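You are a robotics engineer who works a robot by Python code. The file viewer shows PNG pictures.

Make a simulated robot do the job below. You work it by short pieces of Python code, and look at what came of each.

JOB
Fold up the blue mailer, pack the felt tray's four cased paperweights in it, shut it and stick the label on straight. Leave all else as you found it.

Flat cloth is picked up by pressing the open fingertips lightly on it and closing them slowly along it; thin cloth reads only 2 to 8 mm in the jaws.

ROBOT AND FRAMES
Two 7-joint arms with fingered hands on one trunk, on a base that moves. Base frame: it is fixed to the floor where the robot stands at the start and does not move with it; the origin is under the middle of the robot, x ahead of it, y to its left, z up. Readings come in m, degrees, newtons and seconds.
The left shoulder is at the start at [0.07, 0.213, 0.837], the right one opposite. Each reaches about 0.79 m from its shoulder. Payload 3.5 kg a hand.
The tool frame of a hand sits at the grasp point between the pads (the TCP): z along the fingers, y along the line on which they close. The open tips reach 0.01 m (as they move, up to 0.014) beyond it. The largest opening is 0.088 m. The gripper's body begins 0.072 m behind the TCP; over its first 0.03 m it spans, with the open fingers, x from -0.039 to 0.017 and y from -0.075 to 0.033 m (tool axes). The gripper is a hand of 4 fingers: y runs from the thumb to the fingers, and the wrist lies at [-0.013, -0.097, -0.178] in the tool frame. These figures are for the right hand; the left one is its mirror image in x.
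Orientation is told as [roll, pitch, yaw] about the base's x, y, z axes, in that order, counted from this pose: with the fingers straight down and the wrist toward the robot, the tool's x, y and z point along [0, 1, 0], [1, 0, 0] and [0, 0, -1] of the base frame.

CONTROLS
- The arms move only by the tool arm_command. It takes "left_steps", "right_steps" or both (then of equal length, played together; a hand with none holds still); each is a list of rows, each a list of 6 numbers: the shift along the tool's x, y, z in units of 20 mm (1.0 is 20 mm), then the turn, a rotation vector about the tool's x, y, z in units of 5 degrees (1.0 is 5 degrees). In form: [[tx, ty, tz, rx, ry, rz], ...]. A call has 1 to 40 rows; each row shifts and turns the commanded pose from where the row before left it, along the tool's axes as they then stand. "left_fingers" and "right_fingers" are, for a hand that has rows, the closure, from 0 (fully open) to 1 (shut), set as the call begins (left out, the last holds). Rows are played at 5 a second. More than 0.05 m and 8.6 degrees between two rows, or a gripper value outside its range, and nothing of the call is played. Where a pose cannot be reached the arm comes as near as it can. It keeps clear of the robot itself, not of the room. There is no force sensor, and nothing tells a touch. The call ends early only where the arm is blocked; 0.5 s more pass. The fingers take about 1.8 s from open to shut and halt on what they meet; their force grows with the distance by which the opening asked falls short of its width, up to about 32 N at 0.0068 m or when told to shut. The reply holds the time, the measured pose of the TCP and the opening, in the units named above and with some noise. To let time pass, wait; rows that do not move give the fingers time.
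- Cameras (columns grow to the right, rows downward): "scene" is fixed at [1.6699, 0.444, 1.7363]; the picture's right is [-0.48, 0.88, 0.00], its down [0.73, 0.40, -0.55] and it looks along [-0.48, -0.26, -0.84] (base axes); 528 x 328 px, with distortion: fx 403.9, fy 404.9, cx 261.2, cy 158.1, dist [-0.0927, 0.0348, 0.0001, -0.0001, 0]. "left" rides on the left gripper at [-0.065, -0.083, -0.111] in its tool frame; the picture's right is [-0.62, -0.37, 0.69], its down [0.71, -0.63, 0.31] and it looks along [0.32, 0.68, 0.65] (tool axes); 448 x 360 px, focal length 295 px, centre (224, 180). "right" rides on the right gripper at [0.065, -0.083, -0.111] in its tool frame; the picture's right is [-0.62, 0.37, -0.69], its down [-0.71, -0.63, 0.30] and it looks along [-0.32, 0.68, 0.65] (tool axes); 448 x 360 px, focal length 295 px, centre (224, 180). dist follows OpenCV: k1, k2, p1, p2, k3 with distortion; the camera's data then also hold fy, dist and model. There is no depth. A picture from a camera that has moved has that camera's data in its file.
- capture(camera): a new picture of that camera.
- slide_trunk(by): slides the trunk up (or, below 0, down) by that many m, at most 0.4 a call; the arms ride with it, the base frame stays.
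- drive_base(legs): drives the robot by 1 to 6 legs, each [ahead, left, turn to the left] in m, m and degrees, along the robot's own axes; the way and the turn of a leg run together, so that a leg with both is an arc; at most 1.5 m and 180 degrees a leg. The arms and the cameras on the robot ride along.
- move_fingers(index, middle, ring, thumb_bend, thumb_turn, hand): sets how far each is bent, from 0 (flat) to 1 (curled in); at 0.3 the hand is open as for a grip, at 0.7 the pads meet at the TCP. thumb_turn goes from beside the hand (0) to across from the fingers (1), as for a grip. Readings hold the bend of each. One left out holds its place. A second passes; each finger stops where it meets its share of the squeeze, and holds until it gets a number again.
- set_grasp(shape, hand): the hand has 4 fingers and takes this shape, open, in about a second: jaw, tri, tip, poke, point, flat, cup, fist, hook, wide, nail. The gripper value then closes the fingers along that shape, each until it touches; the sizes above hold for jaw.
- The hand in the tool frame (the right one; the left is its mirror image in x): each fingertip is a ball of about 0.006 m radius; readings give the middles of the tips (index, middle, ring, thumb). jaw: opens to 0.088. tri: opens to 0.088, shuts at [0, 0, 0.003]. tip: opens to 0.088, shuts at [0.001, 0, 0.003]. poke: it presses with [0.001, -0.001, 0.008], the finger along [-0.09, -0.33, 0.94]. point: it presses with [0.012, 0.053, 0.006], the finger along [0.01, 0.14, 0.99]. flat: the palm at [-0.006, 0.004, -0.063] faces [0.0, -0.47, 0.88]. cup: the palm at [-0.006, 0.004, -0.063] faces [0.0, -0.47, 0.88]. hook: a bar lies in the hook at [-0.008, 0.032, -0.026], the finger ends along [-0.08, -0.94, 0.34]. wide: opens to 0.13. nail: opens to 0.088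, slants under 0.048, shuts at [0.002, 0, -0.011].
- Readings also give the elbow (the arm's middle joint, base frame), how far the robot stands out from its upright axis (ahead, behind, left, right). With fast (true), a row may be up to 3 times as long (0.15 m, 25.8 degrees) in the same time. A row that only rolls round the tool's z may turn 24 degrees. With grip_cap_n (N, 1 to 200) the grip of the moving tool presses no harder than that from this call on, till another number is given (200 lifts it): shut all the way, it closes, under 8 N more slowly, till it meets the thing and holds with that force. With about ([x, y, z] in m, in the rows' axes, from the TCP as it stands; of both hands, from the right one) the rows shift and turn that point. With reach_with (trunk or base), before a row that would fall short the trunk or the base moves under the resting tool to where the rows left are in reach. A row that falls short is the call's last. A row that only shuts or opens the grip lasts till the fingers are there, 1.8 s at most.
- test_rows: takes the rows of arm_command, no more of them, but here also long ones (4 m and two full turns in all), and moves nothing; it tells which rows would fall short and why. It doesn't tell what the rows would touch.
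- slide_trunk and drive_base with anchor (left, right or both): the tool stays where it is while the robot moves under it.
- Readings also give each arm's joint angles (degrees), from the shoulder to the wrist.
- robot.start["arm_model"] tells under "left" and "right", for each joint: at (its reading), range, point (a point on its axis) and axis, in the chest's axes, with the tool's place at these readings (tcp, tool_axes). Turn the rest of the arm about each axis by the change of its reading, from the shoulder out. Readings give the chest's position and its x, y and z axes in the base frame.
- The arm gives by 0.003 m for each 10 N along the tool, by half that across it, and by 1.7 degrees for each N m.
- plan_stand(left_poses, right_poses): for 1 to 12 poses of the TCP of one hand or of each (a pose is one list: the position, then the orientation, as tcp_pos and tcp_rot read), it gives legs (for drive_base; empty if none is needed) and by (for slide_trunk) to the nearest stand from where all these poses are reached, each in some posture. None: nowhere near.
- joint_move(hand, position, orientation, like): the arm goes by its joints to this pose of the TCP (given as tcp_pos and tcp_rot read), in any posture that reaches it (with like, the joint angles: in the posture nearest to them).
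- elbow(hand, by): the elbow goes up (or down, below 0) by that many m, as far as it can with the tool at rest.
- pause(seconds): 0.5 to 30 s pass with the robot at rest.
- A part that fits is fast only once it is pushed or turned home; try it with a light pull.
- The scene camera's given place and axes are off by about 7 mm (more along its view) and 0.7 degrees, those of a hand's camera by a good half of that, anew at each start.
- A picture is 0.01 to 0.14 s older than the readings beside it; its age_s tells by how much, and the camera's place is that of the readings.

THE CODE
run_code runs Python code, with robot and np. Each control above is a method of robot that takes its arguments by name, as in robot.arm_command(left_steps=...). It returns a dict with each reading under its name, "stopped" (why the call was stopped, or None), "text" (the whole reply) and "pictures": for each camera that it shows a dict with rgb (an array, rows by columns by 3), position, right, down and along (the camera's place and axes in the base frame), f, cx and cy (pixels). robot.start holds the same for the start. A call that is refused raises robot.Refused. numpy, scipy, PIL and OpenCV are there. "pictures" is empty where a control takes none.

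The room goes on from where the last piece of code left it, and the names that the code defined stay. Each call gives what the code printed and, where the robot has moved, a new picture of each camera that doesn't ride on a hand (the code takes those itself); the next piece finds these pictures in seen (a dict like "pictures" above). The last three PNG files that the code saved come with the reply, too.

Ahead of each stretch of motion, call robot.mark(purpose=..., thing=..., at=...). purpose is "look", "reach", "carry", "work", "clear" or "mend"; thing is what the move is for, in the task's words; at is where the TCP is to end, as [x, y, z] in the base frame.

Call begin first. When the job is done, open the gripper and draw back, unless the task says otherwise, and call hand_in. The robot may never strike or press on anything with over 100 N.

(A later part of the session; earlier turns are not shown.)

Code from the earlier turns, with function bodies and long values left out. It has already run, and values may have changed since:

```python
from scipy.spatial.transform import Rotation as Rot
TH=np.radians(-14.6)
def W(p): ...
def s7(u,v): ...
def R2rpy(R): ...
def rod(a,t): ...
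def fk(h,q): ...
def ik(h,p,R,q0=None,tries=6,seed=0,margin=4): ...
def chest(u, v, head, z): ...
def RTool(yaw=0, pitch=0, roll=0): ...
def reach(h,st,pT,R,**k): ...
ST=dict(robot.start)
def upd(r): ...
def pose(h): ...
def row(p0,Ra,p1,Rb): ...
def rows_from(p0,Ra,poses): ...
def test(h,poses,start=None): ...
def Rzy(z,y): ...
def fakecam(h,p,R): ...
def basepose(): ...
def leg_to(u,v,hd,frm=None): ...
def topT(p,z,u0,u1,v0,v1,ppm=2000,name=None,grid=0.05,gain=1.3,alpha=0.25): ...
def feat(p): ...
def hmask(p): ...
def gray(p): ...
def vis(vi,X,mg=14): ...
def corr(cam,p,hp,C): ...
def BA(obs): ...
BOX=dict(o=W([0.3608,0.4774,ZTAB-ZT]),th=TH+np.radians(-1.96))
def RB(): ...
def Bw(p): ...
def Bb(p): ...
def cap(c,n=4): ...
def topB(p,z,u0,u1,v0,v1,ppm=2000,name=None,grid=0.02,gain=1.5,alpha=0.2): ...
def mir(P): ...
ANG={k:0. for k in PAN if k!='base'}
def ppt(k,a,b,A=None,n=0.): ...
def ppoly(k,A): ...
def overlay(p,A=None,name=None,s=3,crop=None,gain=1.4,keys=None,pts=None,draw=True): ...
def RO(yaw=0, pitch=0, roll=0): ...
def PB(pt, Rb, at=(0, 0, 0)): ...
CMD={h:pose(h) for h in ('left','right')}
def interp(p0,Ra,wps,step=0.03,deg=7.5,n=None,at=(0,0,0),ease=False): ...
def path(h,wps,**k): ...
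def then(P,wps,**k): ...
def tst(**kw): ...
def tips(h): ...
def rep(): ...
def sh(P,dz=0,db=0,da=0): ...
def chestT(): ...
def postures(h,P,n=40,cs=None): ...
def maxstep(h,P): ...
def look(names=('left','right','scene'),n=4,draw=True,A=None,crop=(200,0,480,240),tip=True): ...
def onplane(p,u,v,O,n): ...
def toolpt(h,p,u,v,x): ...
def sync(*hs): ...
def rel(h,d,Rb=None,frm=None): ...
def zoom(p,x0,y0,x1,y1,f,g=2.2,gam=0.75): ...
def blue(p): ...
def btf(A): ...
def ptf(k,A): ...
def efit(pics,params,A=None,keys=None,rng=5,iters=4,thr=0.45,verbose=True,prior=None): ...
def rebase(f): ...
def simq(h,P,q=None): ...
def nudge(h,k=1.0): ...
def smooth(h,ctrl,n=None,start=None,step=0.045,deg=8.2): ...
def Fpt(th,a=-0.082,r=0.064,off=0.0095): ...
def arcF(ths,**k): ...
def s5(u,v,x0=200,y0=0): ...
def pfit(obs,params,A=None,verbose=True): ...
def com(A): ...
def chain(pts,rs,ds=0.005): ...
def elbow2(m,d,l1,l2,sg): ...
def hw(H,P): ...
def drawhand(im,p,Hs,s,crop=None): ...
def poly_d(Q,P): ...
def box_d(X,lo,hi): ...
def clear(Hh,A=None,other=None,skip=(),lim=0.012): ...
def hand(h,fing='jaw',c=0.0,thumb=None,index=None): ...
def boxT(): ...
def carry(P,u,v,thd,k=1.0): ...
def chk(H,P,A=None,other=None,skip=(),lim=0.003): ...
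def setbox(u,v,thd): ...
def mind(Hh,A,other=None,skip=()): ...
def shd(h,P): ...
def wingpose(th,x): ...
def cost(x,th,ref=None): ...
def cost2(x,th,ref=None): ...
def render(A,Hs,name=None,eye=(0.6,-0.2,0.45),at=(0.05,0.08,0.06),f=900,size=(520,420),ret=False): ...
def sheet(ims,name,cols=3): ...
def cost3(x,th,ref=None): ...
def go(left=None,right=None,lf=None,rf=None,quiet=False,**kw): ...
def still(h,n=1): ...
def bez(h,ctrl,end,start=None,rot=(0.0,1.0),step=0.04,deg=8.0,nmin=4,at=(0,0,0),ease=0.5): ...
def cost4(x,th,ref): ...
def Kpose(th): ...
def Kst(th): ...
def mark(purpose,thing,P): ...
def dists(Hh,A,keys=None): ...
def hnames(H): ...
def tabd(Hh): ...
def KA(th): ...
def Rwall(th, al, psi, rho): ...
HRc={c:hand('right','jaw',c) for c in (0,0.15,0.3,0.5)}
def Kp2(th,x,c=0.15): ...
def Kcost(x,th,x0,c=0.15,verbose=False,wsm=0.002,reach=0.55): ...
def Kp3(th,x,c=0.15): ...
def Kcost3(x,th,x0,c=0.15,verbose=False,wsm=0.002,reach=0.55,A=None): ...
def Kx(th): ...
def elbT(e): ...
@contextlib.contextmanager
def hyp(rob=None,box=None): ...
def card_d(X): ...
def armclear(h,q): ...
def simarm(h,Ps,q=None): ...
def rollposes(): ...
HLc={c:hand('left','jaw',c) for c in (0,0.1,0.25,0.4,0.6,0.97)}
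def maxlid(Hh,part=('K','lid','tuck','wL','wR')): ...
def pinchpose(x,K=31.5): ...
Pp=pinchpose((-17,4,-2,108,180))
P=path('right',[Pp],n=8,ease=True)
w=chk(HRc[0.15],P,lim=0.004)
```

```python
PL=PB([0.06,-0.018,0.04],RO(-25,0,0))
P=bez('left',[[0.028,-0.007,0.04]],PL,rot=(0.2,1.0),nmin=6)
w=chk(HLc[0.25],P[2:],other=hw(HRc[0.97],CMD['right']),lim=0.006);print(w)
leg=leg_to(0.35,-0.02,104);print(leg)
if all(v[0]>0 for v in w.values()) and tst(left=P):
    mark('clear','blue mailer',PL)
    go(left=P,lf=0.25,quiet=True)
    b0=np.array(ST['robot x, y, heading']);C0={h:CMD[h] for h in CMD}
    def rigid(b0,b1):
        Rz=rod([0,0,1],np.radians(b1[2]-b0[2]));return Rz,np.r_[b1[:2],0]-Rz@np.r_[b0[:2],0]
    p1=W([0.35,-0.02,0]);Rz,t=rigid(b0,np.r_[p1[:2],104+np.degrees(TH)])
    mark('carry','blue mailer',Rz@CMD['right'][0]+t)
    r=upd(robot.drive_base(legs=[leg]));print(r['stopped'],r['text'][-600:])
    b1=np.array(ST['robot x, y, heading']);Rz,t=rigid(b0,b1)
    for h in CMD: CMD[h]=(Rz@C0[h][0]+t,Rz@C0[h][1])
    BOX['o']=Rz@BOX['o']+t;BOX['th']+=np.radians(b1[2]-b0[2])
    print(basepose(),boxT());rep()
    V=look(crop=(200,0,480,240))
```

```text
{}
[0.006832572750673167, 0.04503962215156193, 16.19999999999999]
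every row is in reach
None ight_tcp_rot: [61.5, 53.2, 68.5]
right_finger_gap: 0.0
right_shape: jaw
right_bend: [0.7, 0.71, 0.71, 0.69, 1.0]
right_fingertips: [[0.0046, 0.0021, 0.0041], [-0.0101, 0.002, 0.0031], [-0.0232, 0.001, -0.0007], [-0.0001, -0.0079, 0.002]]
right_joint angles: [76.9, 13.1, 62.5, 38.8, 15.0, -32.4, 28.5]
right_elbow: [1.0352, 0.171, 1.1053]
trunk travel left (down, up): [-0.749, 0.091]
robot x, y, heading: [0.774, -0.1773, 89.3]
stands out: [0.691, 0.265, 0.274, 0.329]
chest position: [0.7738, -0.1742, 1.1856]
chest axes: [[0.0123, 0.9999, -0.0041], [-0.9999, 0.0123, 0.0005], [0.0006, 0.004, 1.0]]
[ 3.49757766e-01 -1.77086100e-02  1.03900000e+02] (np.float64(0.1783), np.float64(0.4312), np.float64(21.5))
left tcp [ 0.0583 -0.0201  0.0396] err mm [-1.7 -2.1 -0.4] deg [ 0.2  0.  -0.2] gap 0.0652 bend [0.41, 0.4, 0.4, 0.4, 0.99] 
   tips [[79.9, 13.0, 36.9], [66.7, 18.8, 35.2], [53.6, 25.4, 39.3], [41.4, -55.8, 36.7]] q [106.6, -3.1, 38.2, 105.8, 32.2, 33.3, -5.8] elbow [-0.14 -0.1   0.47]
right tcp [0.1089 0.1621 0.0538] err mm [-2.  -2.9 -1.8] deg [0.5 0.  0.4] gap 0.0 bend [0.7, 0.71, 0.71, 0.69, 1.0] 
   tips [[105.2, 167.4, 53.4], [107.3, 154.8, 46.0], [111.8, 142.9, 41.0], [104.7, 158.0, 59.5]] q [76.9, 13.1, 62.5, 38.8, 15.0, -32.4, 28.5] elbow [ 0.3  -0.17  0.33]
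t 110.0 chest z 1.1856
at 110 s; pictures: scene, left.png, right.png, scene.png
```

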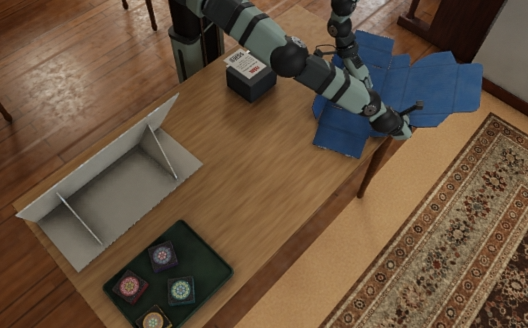

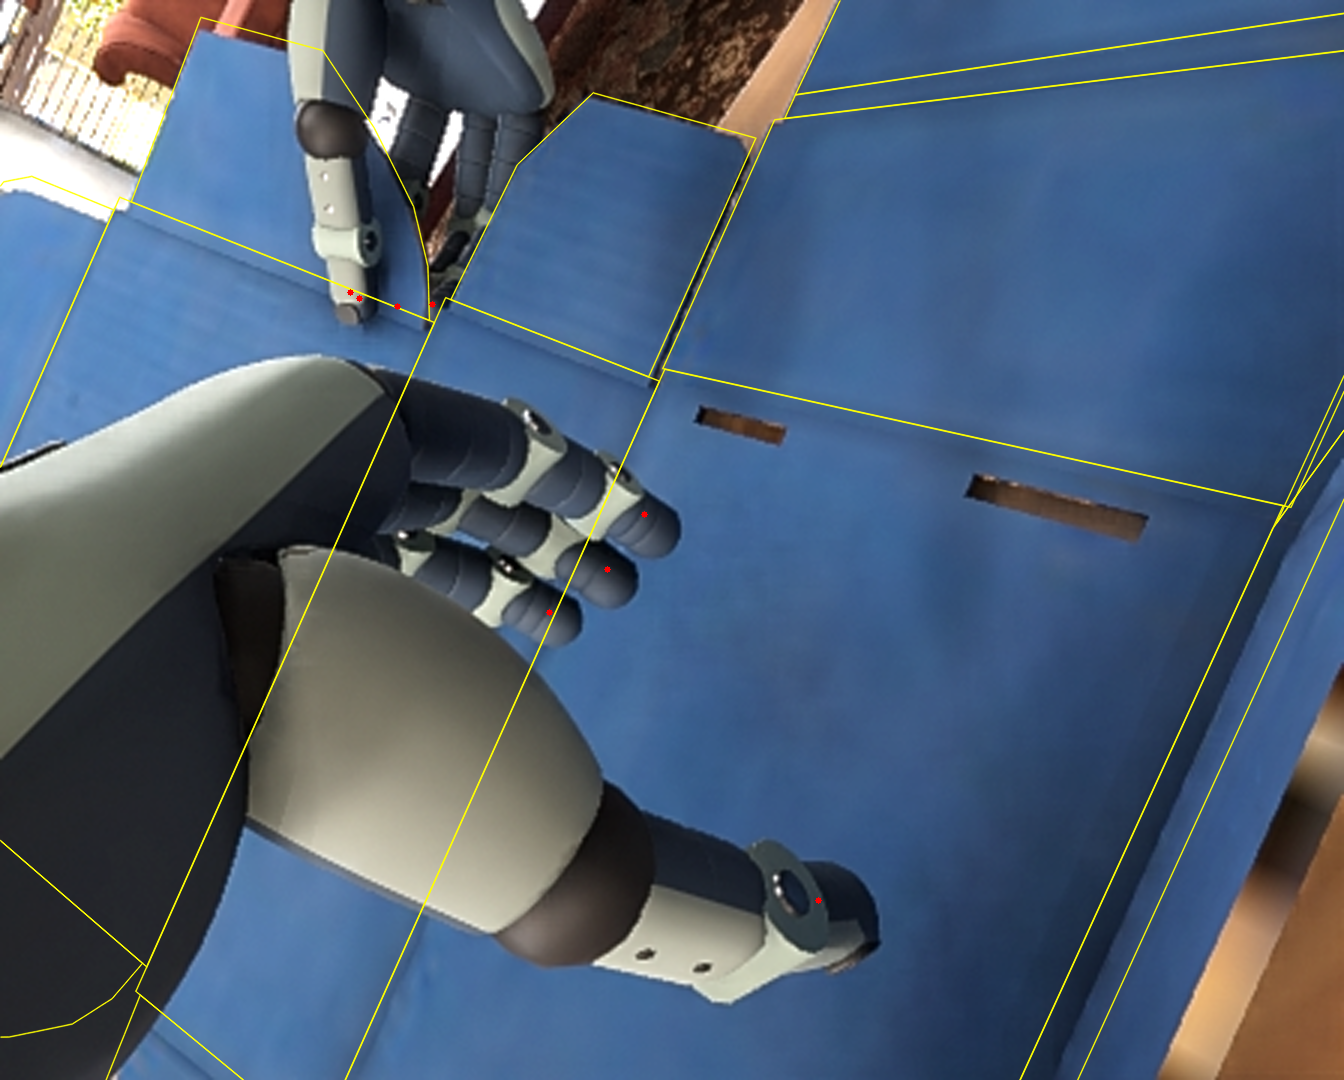

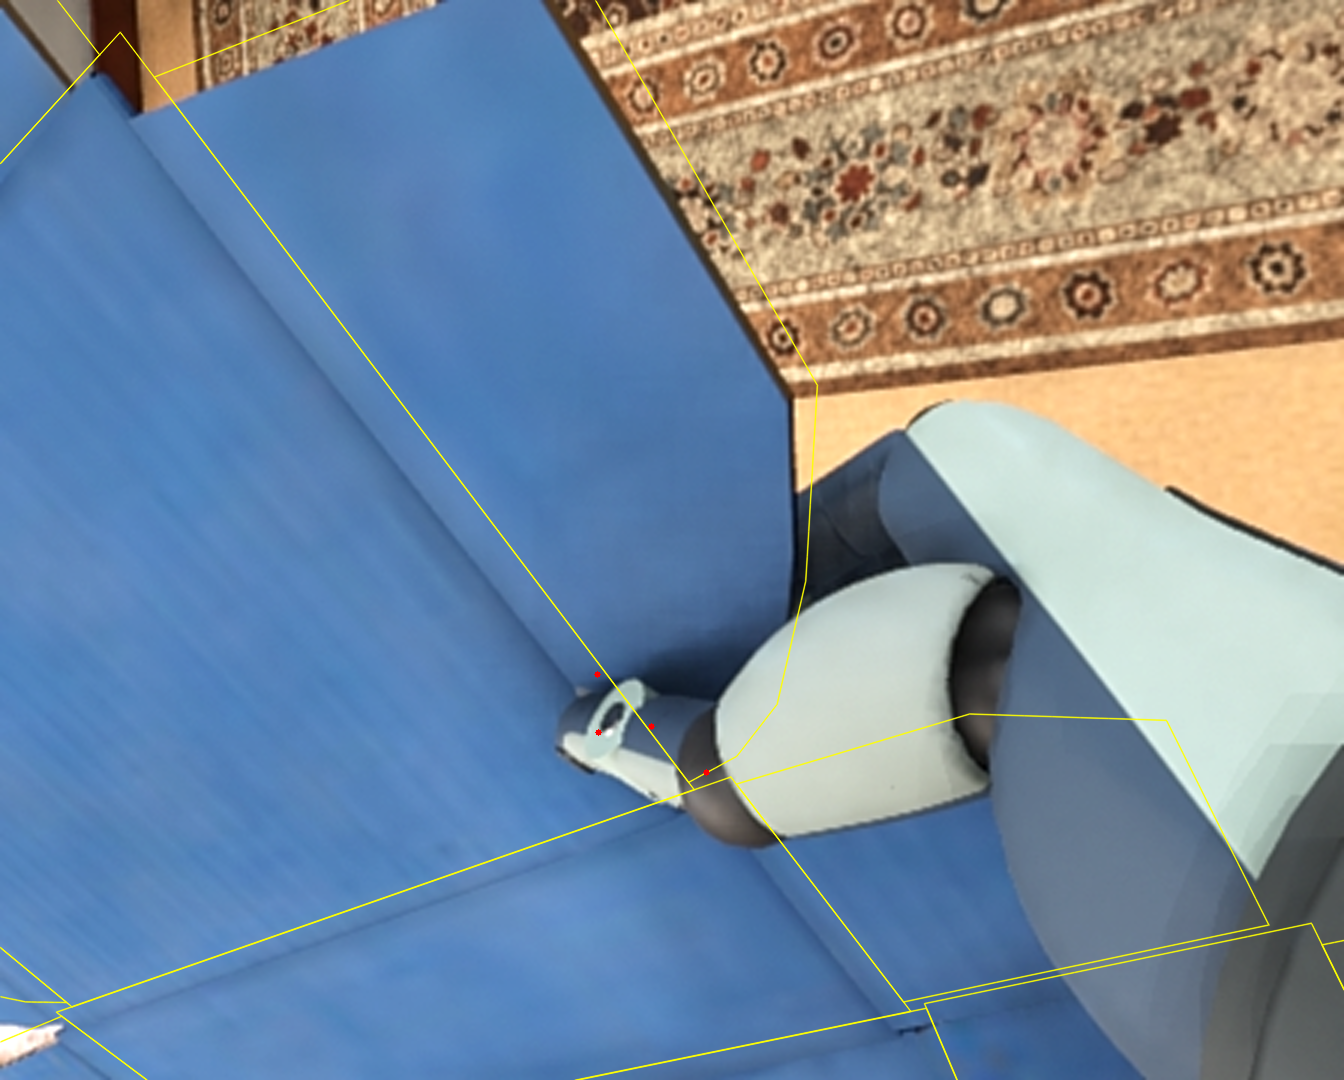

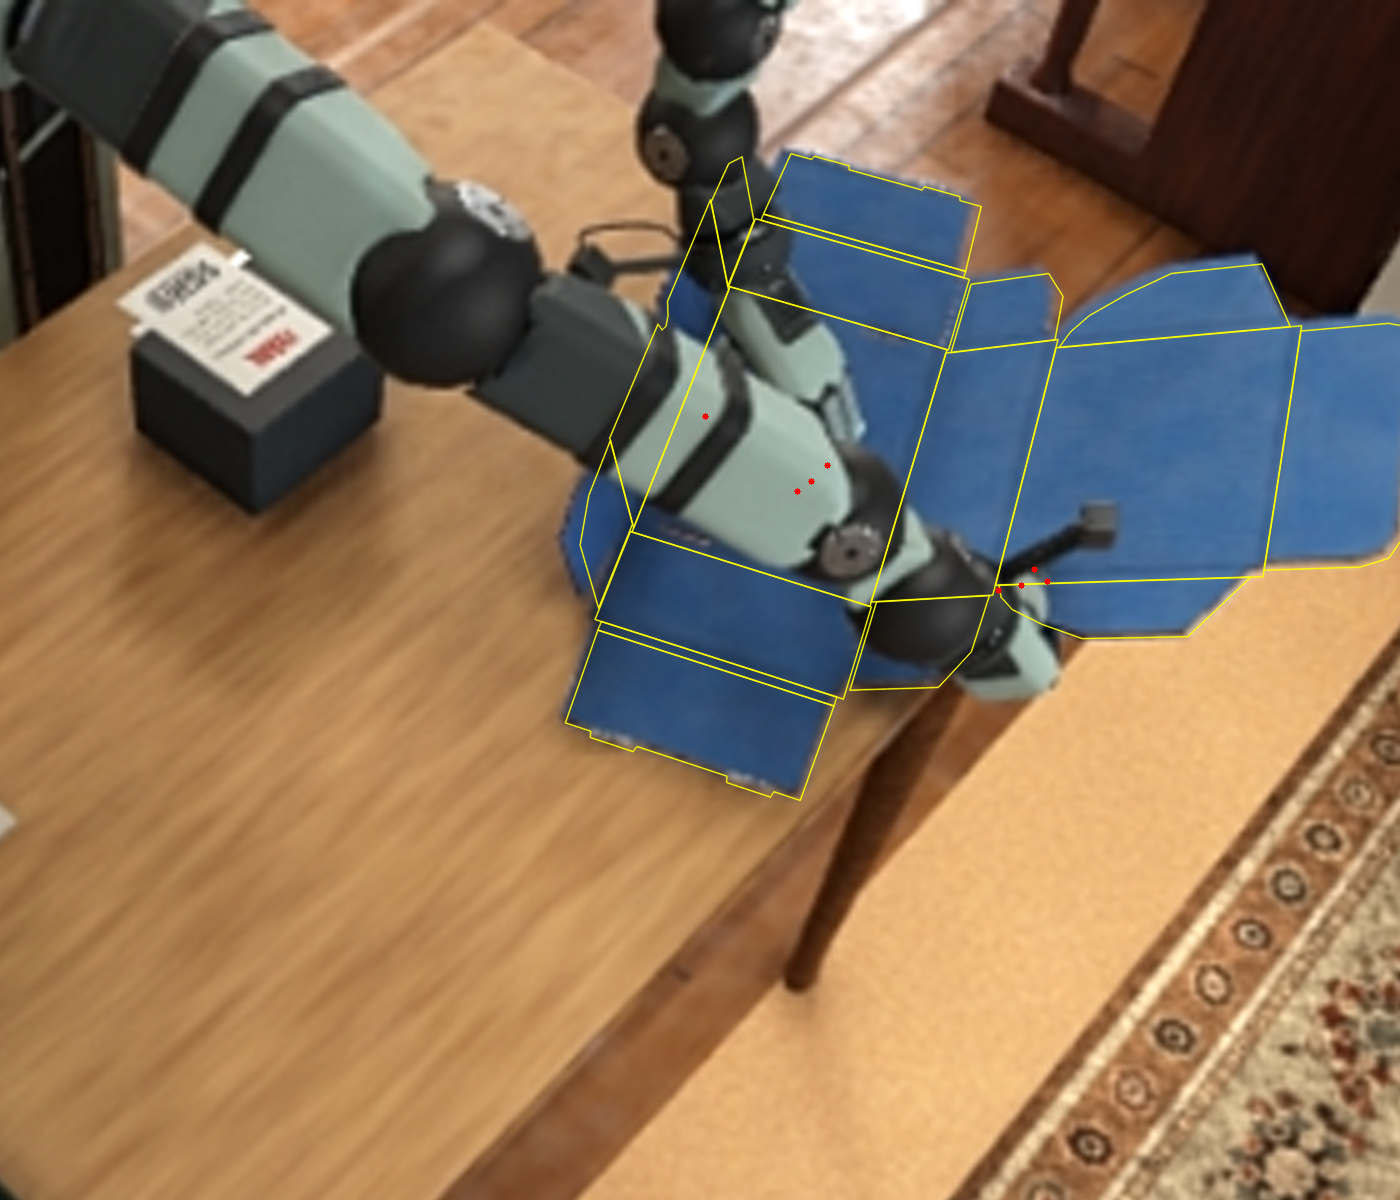

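```python
f2=efit([V['right'],V['scene'],V['left']],['K','lid','wR','F','eBR','da','db','dth','rx','ry','dz'],rng=8,iters=6)
print(f2)
f3=efit([V['scene']],['K','lid','F','da','db','dth'],A={k:f2[k] for k in ['K','lid','F','da','db','dth']},rng=4)
f4=efit([V['right'],V['left']],['K','lid','F','wR','da','db','dth'],A={k:f2[k] for k in ['K','lid','F','da','db','dth']},rng=5)
for c in ['left','right']: overlay(V[c],{**ANG,**f2},name=c+'.png',s=3)
overlay(V['scene'],{**ANG,**f2},name='scene.png',s=5,crop=(240,0,520,200))
```

```text
{'K': (25.7, 1.6), 'lid': (-3.6, 1.0), 'wR': (13.0, 0.8), 'F': (71.2, 1.4), 'eBR': (1.3, 0.8), 'da': (-4.4, 0.5), 'db': (-5.2, 0.3), 'dth': (0.4, 0.1), 'rx': (5.1, 1.0), 'ry': (0.1, 0.2), 'dz': (-3.1, 0.8)} n [9, 129, 19] med 0.26
{'K': np.float64(25.70368072723278), 'lid': np.float64(-3.6313996872804317), 'wR': np.float64(13.006649839508595), 'F': np.float64(71.15277333903654), 'eBR': np.float64(1.2573596874313067), 'da': np.float64(-4.370613973653614), 'db': np.float64(-5.154828715132077), 'dth': np.float64(0.4189927377683096), 'rx': np.float64(5.062776892269131), 'ry': np.float64(0.05769641959361343), 'dz': np.float64(-3.132323613764372)}
{'K': (28.1, 1.6), 'lid': (1.3, 2.2), 'F': (66.3, 1.2), 'da': (-2.6, 0.7), 'db': (-4.6, 0.4), 'dth': (0.5, 0.1)} n [131] med 0.33
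{'K': (31.4, 1.2), 'lid': (-3.8, 1.8), 'F': (68.7, 0.4), 'wR': (17.0, 1.3), 'da': (0.5, 0.7), 'db': (-3.7, 0.6), 'dth': (1.2, 0.2)} n [6, 20] med 0.15
at 110 s; pictures: left.png, right.png, scene.png
```

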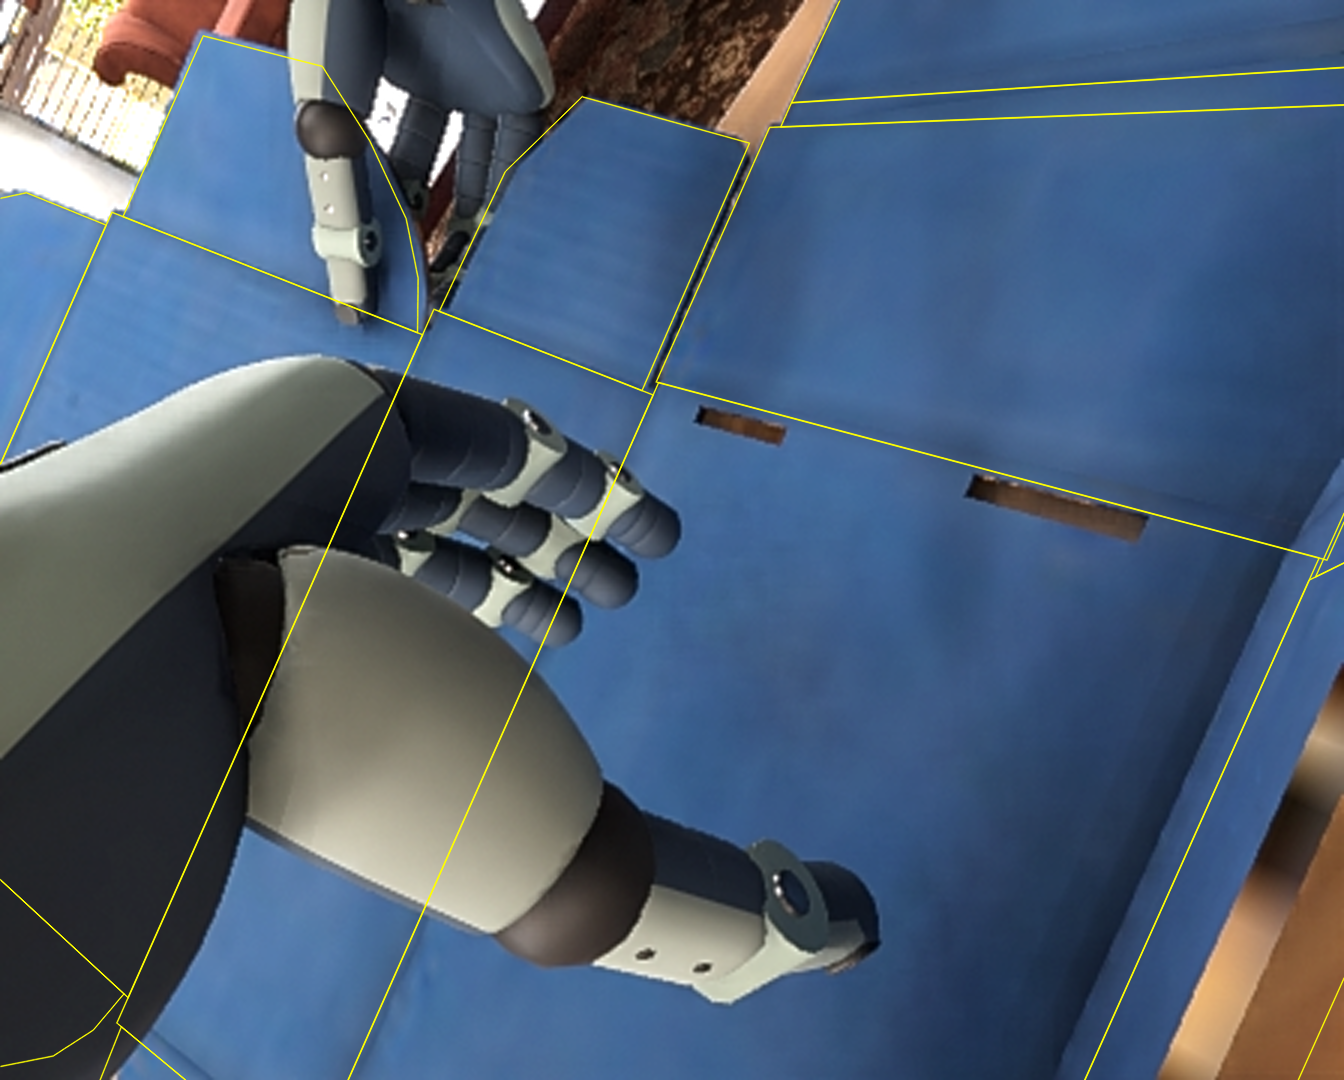

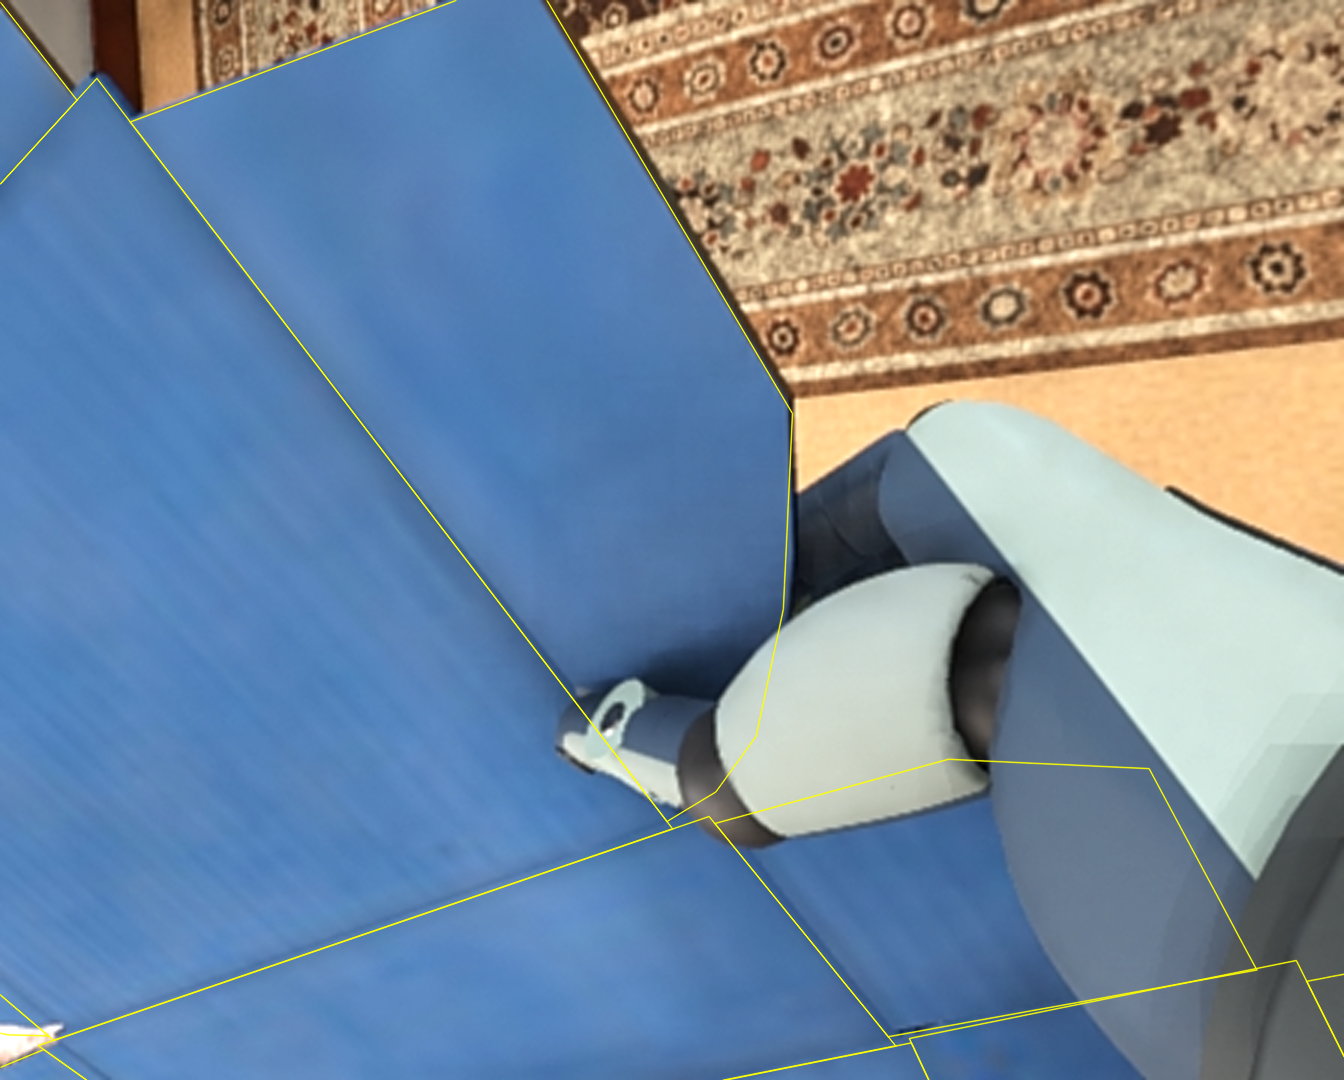

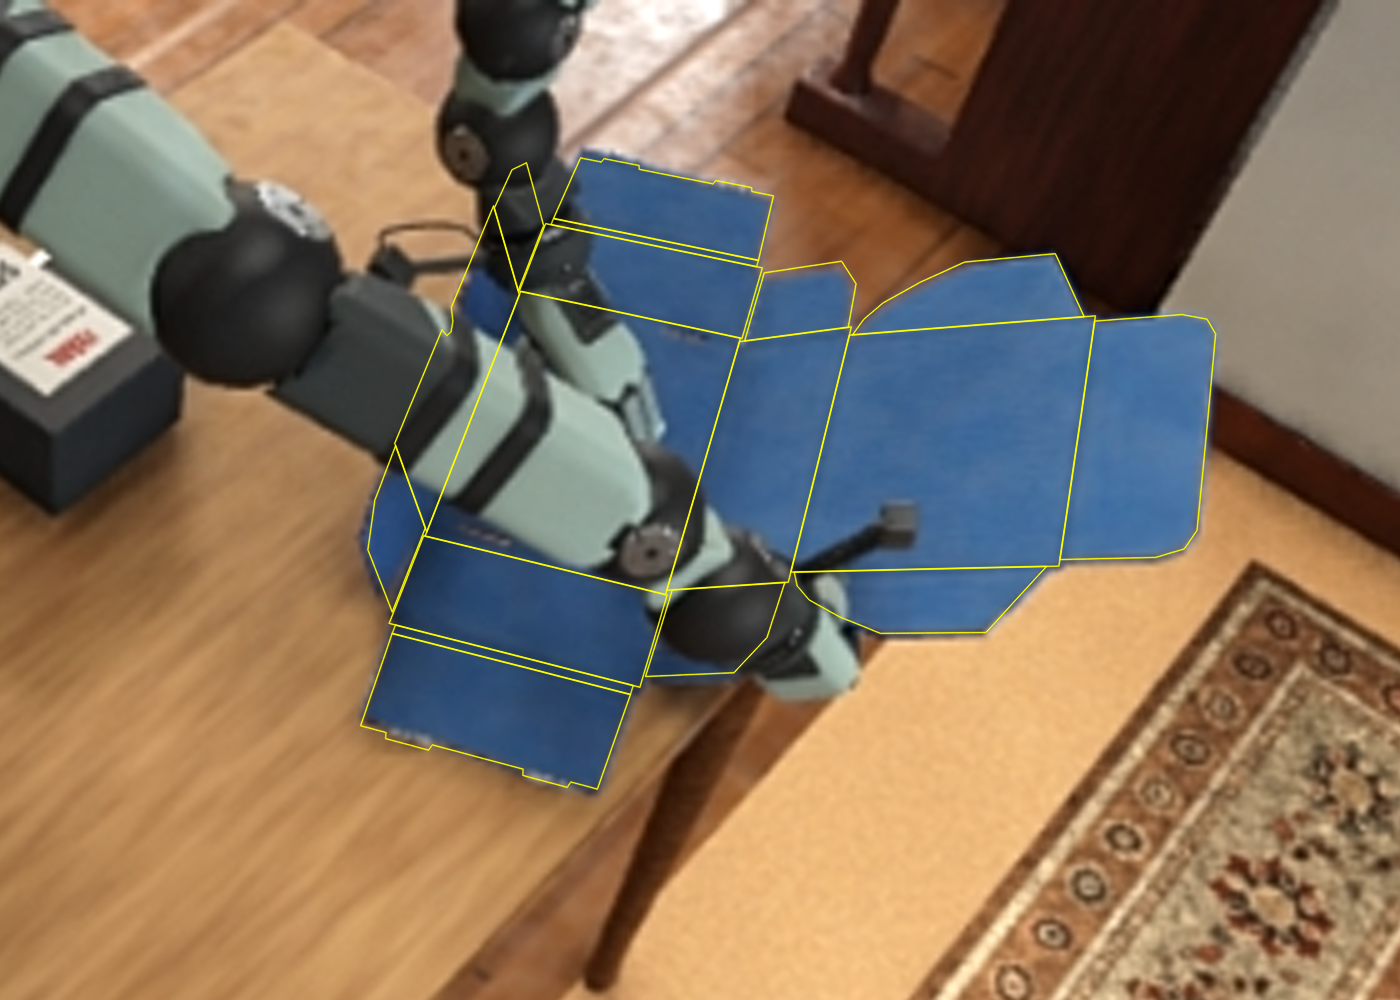

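```python
rebase(dict(da=-2,db=-4.2,dth=0.7));ANG.update(F=68.5,K=30.5,lid=-2,wR=17)
print(boxT())
PL=PB([0.062,-0.026,0.0045],RO(-25,0,0))
PLa=bez('left',[[0.062,-0.024,0.03]],PL,nmin=6)
print(chk(HLc[0.25],PLa,skip=('base','table'),lim=0.008))
P33=Kp3(33,Kx(33));n_in=lambda th: np.array([0,-np.sin(np.radians(th)),np.cos(np.radians(th))])
P33o=rel('right',-0.008*n_in(33),frm=P33)
PRa=path('right',[P33o],n=8,ease=True);PRa=still('right',2)+PRa[1:]
print(chk(HRc[0.15],PRa[4:],lim=0.004))
def Kpath(th0,th1,step=5.5,ease=True):
    tt=np.linspace(th0,th1,400);Ps=[Kp3(t,Kx(t)) for t in tt]
    c=np.array([max(np.linalg.norm(Ps[i+1][0]-Ps[i][0])/0.014,np.degrees(Rot.from_matrix(Ps[i][1].T@Ps[i+1][1]).magnitude())/7.2) for i in range(399)]);s=np.r_[0,np.cumsum(c)]
    n=int(np.ceil(s[-1]))+1;w=np.ones(n);w[0]=w[-1]=0.55;u=np.cumsum(w)/w.sum();t=np.interp(u*s[-1],s,tt)
    return [Kp3(x,Kx(x)) for x in t],t
PK1,t1=Kpath(33,82);print(t1.round(0))
o=simarm('right',PRa+PK1);print([round(x[2],3) for x in o][-3:],max(x[0] for x in o))
for P_,t in zip(PK1,t1): print(round(t),round(shd('right',P_),3),clear(hw(HRc[0.15],P_),KA(t),other=hw(HLc[0.25],PL),lim=0.002,skip=(('middle','K'),('ring','K'))))
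tst(left=PLa,right=PRa+PK1)
```

```text
(np.float64(0.1779), np.float64(0.4265), np.float64(22.2))
{'thumb-F': (6.1, 5)}
{'index-wR': (-7.0, 4), 'middle-wR': (-1.0, 4), 'index-lid': (3.7, 4)}
[36. 41. 47. 54. 62. 70. 78. 82.]
[np.float64(0.121), np.float64(0.113), np.float64(0.108)] 0.00022706054073022474
36 0.553 {'index-lid': 1.4, 'index-wR': -6.8, 'middle-wR': -1.7}
41 0.549 {'index-lid': 0.7, 'middle-lid': 1.4, 'index-wR': -4.0, 'middle-wR': 0.5}
47 0.548 {'index-lid': 0.0, 'middle-lid': 0.6, 'ring-lid': 1.4, 'ring-eBR': 1.4, 'index-wR': -1.5, 'middle-wR': 0.9, 'ring-wR': 2.0}
54 0.547 {'index-lid': -0.0, 'middle-lid': 0.3, 'ring-eBR': 0.8, 'index-wR': 1.1, 'middle-wR': 1.3}
62 0.546 {'index-lid': -0.0, 'middle-lid': 0.0, 'ring-eBR': 1.1, 'middle-wR': 2.0}
70 0.538 {'index-lid': 0.4, 'middle-lid': 0.0, 'ring-eBR': 2.0}
78 0.528 {'index-lid': 0.7, 'middle-lid': 0.0}
82 0.521 {'index-lid': 0.7, 'middle-lid': 0.0}
every row is in reach
at 110 s; pictures: scene
```

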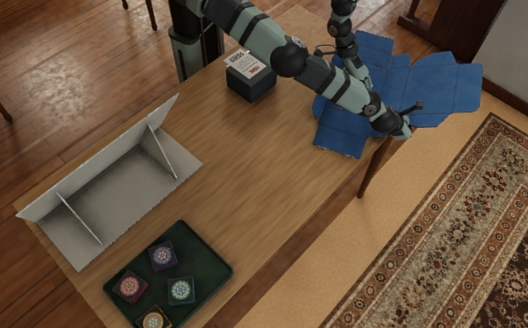

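```python
mark('work','blue mailer back wall',PK1)
go(left=PLa,right=PRa,lf=0.25,rf=0.15,grip_cap_n=200,quiet=True)
go(right=PK1,quiet=True)
V={c:cap(c,2) for c in ('left','right','scene')}
rep()
A1={**ANG,'K':82,'lid':0}
tp=list(Bw(tips('left')))+list(Bw(tips('right')))
for c in ['left','right']: overlay(V[c],A1,name=c+'.png',s=3,pts=tp)
overlay(V['scene'],A1,name='scene.png',s=5,crop=(240,0,520,200),pts=tp)
```

```text
left tcp [ 0.0611 -0.0272  0.0135] err mm [-0.9 -1.2  9. ] deg [ 0.4  0.  -0. ] gap 0.0661 bend [0.4, 0.4, 0.4, 0.39, 0.99] 
   tips [[82.5, 5.9, 11.0], [69.0, 12.4, 10.9], [56.3, 18.2, 13.4], [44.8, -63.1, 11.1]] q [102.0, -5.1, 36.6, 103.4, 31.9, 36.6, -4.8] elbow [-0.13 -0.1   0.44]
right tcp [0.1046 0.0541 0.095 ] err mm [-2.  -2.1 -0.7] deg [ 0.8 -0.2  0. ] gap 0.076 bend [0.35, 0.35, 0.36, 0.36, 0.98] 
   tips [[90.5, 96.1, 89.0], [95.3, 94.2, 75.8], [102.7, 92.8, 63.6], [110.6, 11.6, 104.2]] q [73.8, 32.8, 59.7, 67.1, -18.8, -35.1, -10.4] elbow [ 0.38 -0.22  0.32]
t 115.1 chest z 1.1871
at 115 s; pictures: scene, left.png, right.png, scene.png
```

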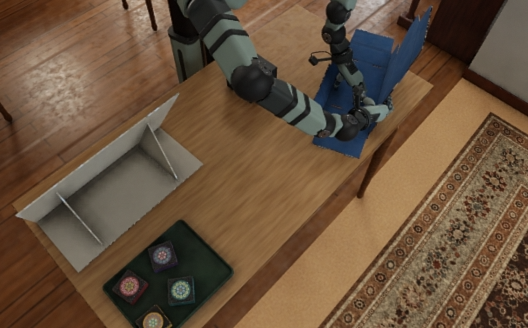

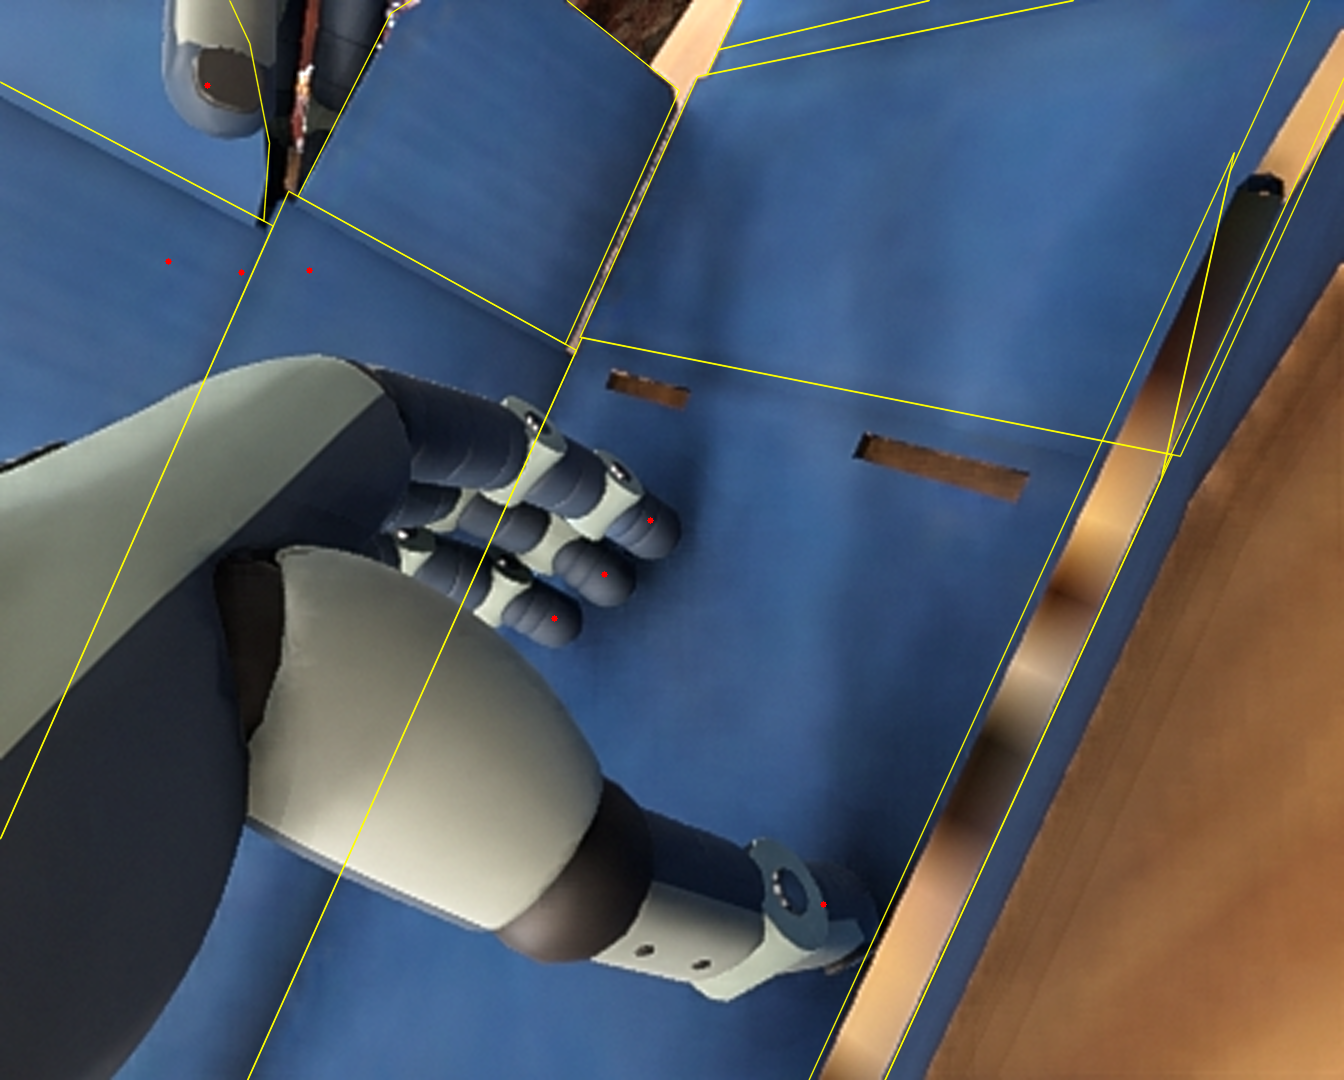

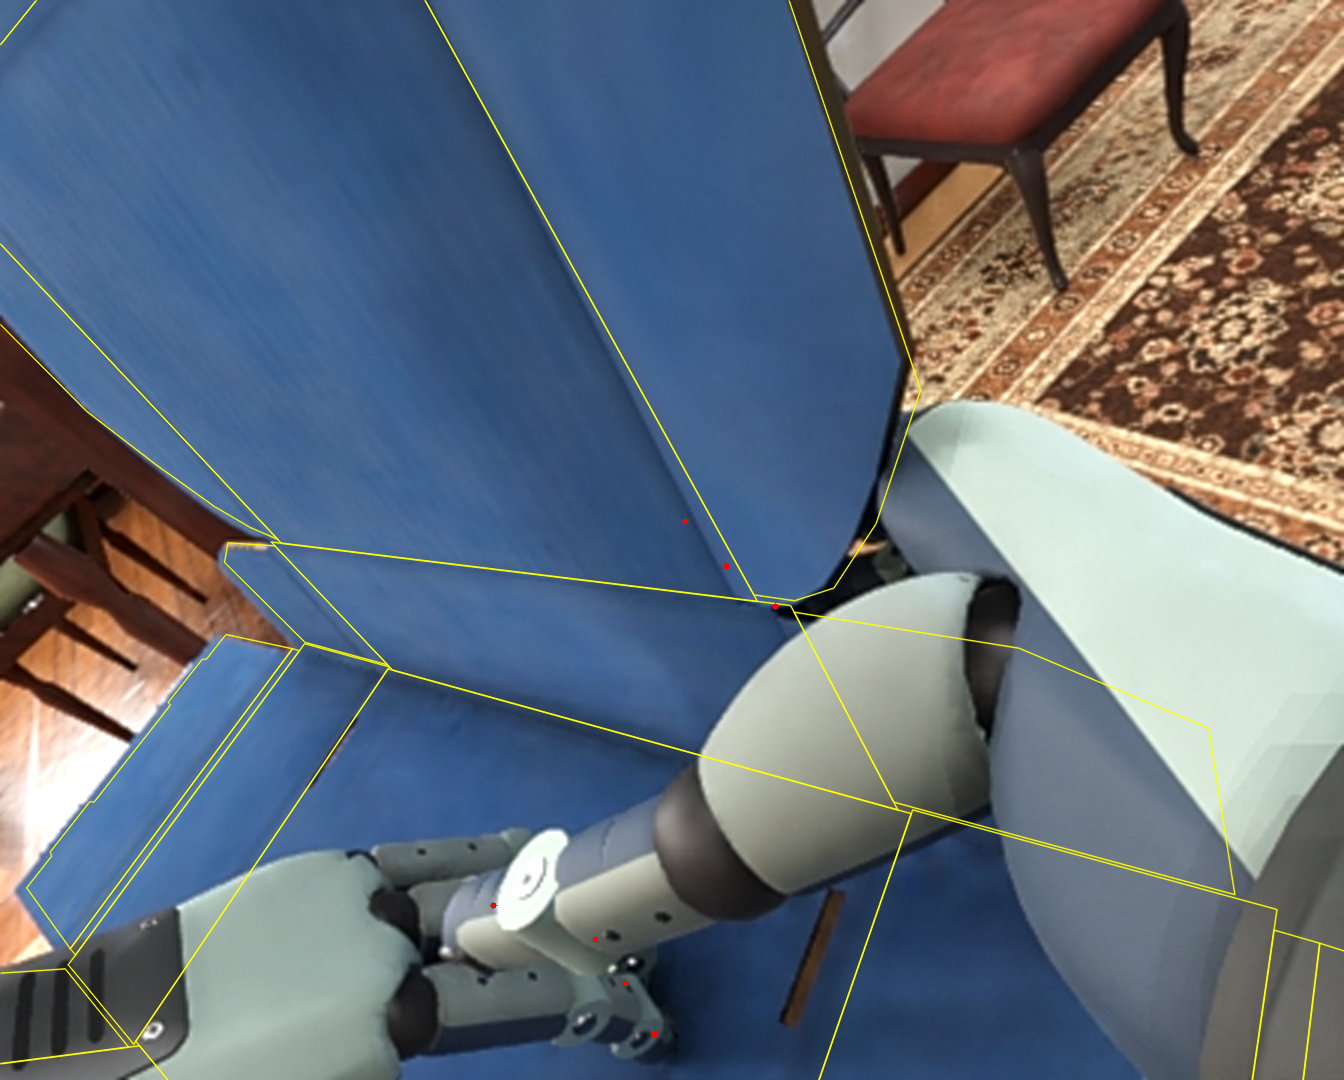

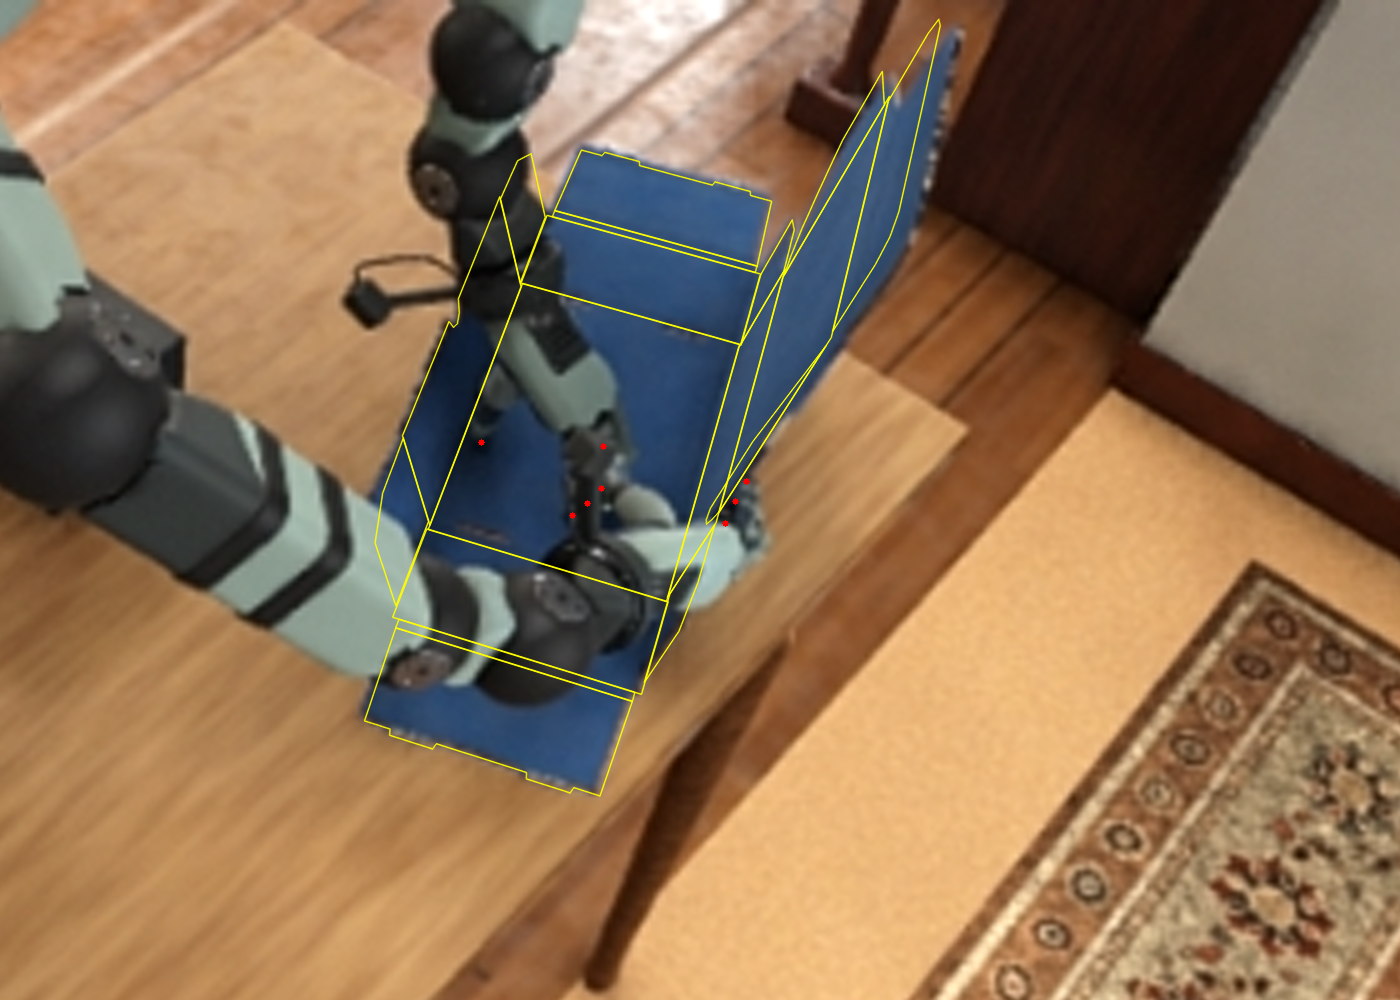

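```python
PK2,t2=Kpath(82,130)
PK2=[rel('right',[-0.001,-0.002,0],frm=p) for p in PK2]
mark('work','blue mailer back wall',PK2)
go(right=PK2,quiet=True)
V={c:cap(c,2) for c in ('left','right','scene')}
rep()
A1={**ANG,'K':128,'lid':0,'wR':22,'db':-2}
tp=list(Bw(tips('left')))+list(Bw(tips('right')))
for c in ['left','right']: overlay(V[c],A1,name=c+'.png',s=3,pts=tp)
overlay(V['scene'],A1,name='scene.png',s=5,crop=(240,0,520,200),pts=tp)
```

```text
left tcp [ 0.0615 -0.0271  0.0139] err mm [-0.5 -1.1  9.4] deg [ 0.9 -0.2 -0.1] gap 0.0644 bend [0.4, 0.4, 0.4, 0.41, 0.99] 
   tips [[83.0, 6.1, 11.7], [69.5, 12.5, 11.6], [56.8, 18.3, 14.1], [44.9, -63.2, 12.0]] q [101.9, -5.1, 36.5, 103.5, 31.8, 37.0, -4.8] elbow [-0.13 -0.1   0.44]
right tcp [ 0.1049 -0.0101  0.0508] err mm [-0.8 -0.5  0.1] deg [0.7 0.1 0.1] gap 0.076 bend [0.33, 0.35, 0.36, 0.36, 0.98] 
   tips [[89.5, 25.6, 78.0], [94.6, 31.1, 66.7], [102.8, 39.7, 58.4], [111.9, -45.7, 26.2]] q [54.7, 32.5, 59.6, 62.3, -54.5, -35.1, -47.5] elbow [ 0.38 -0.26  0.24]
t 117.3 chest z 1.1871
at 117 s; pictures: scene, left.png, right.png, scene.png
```

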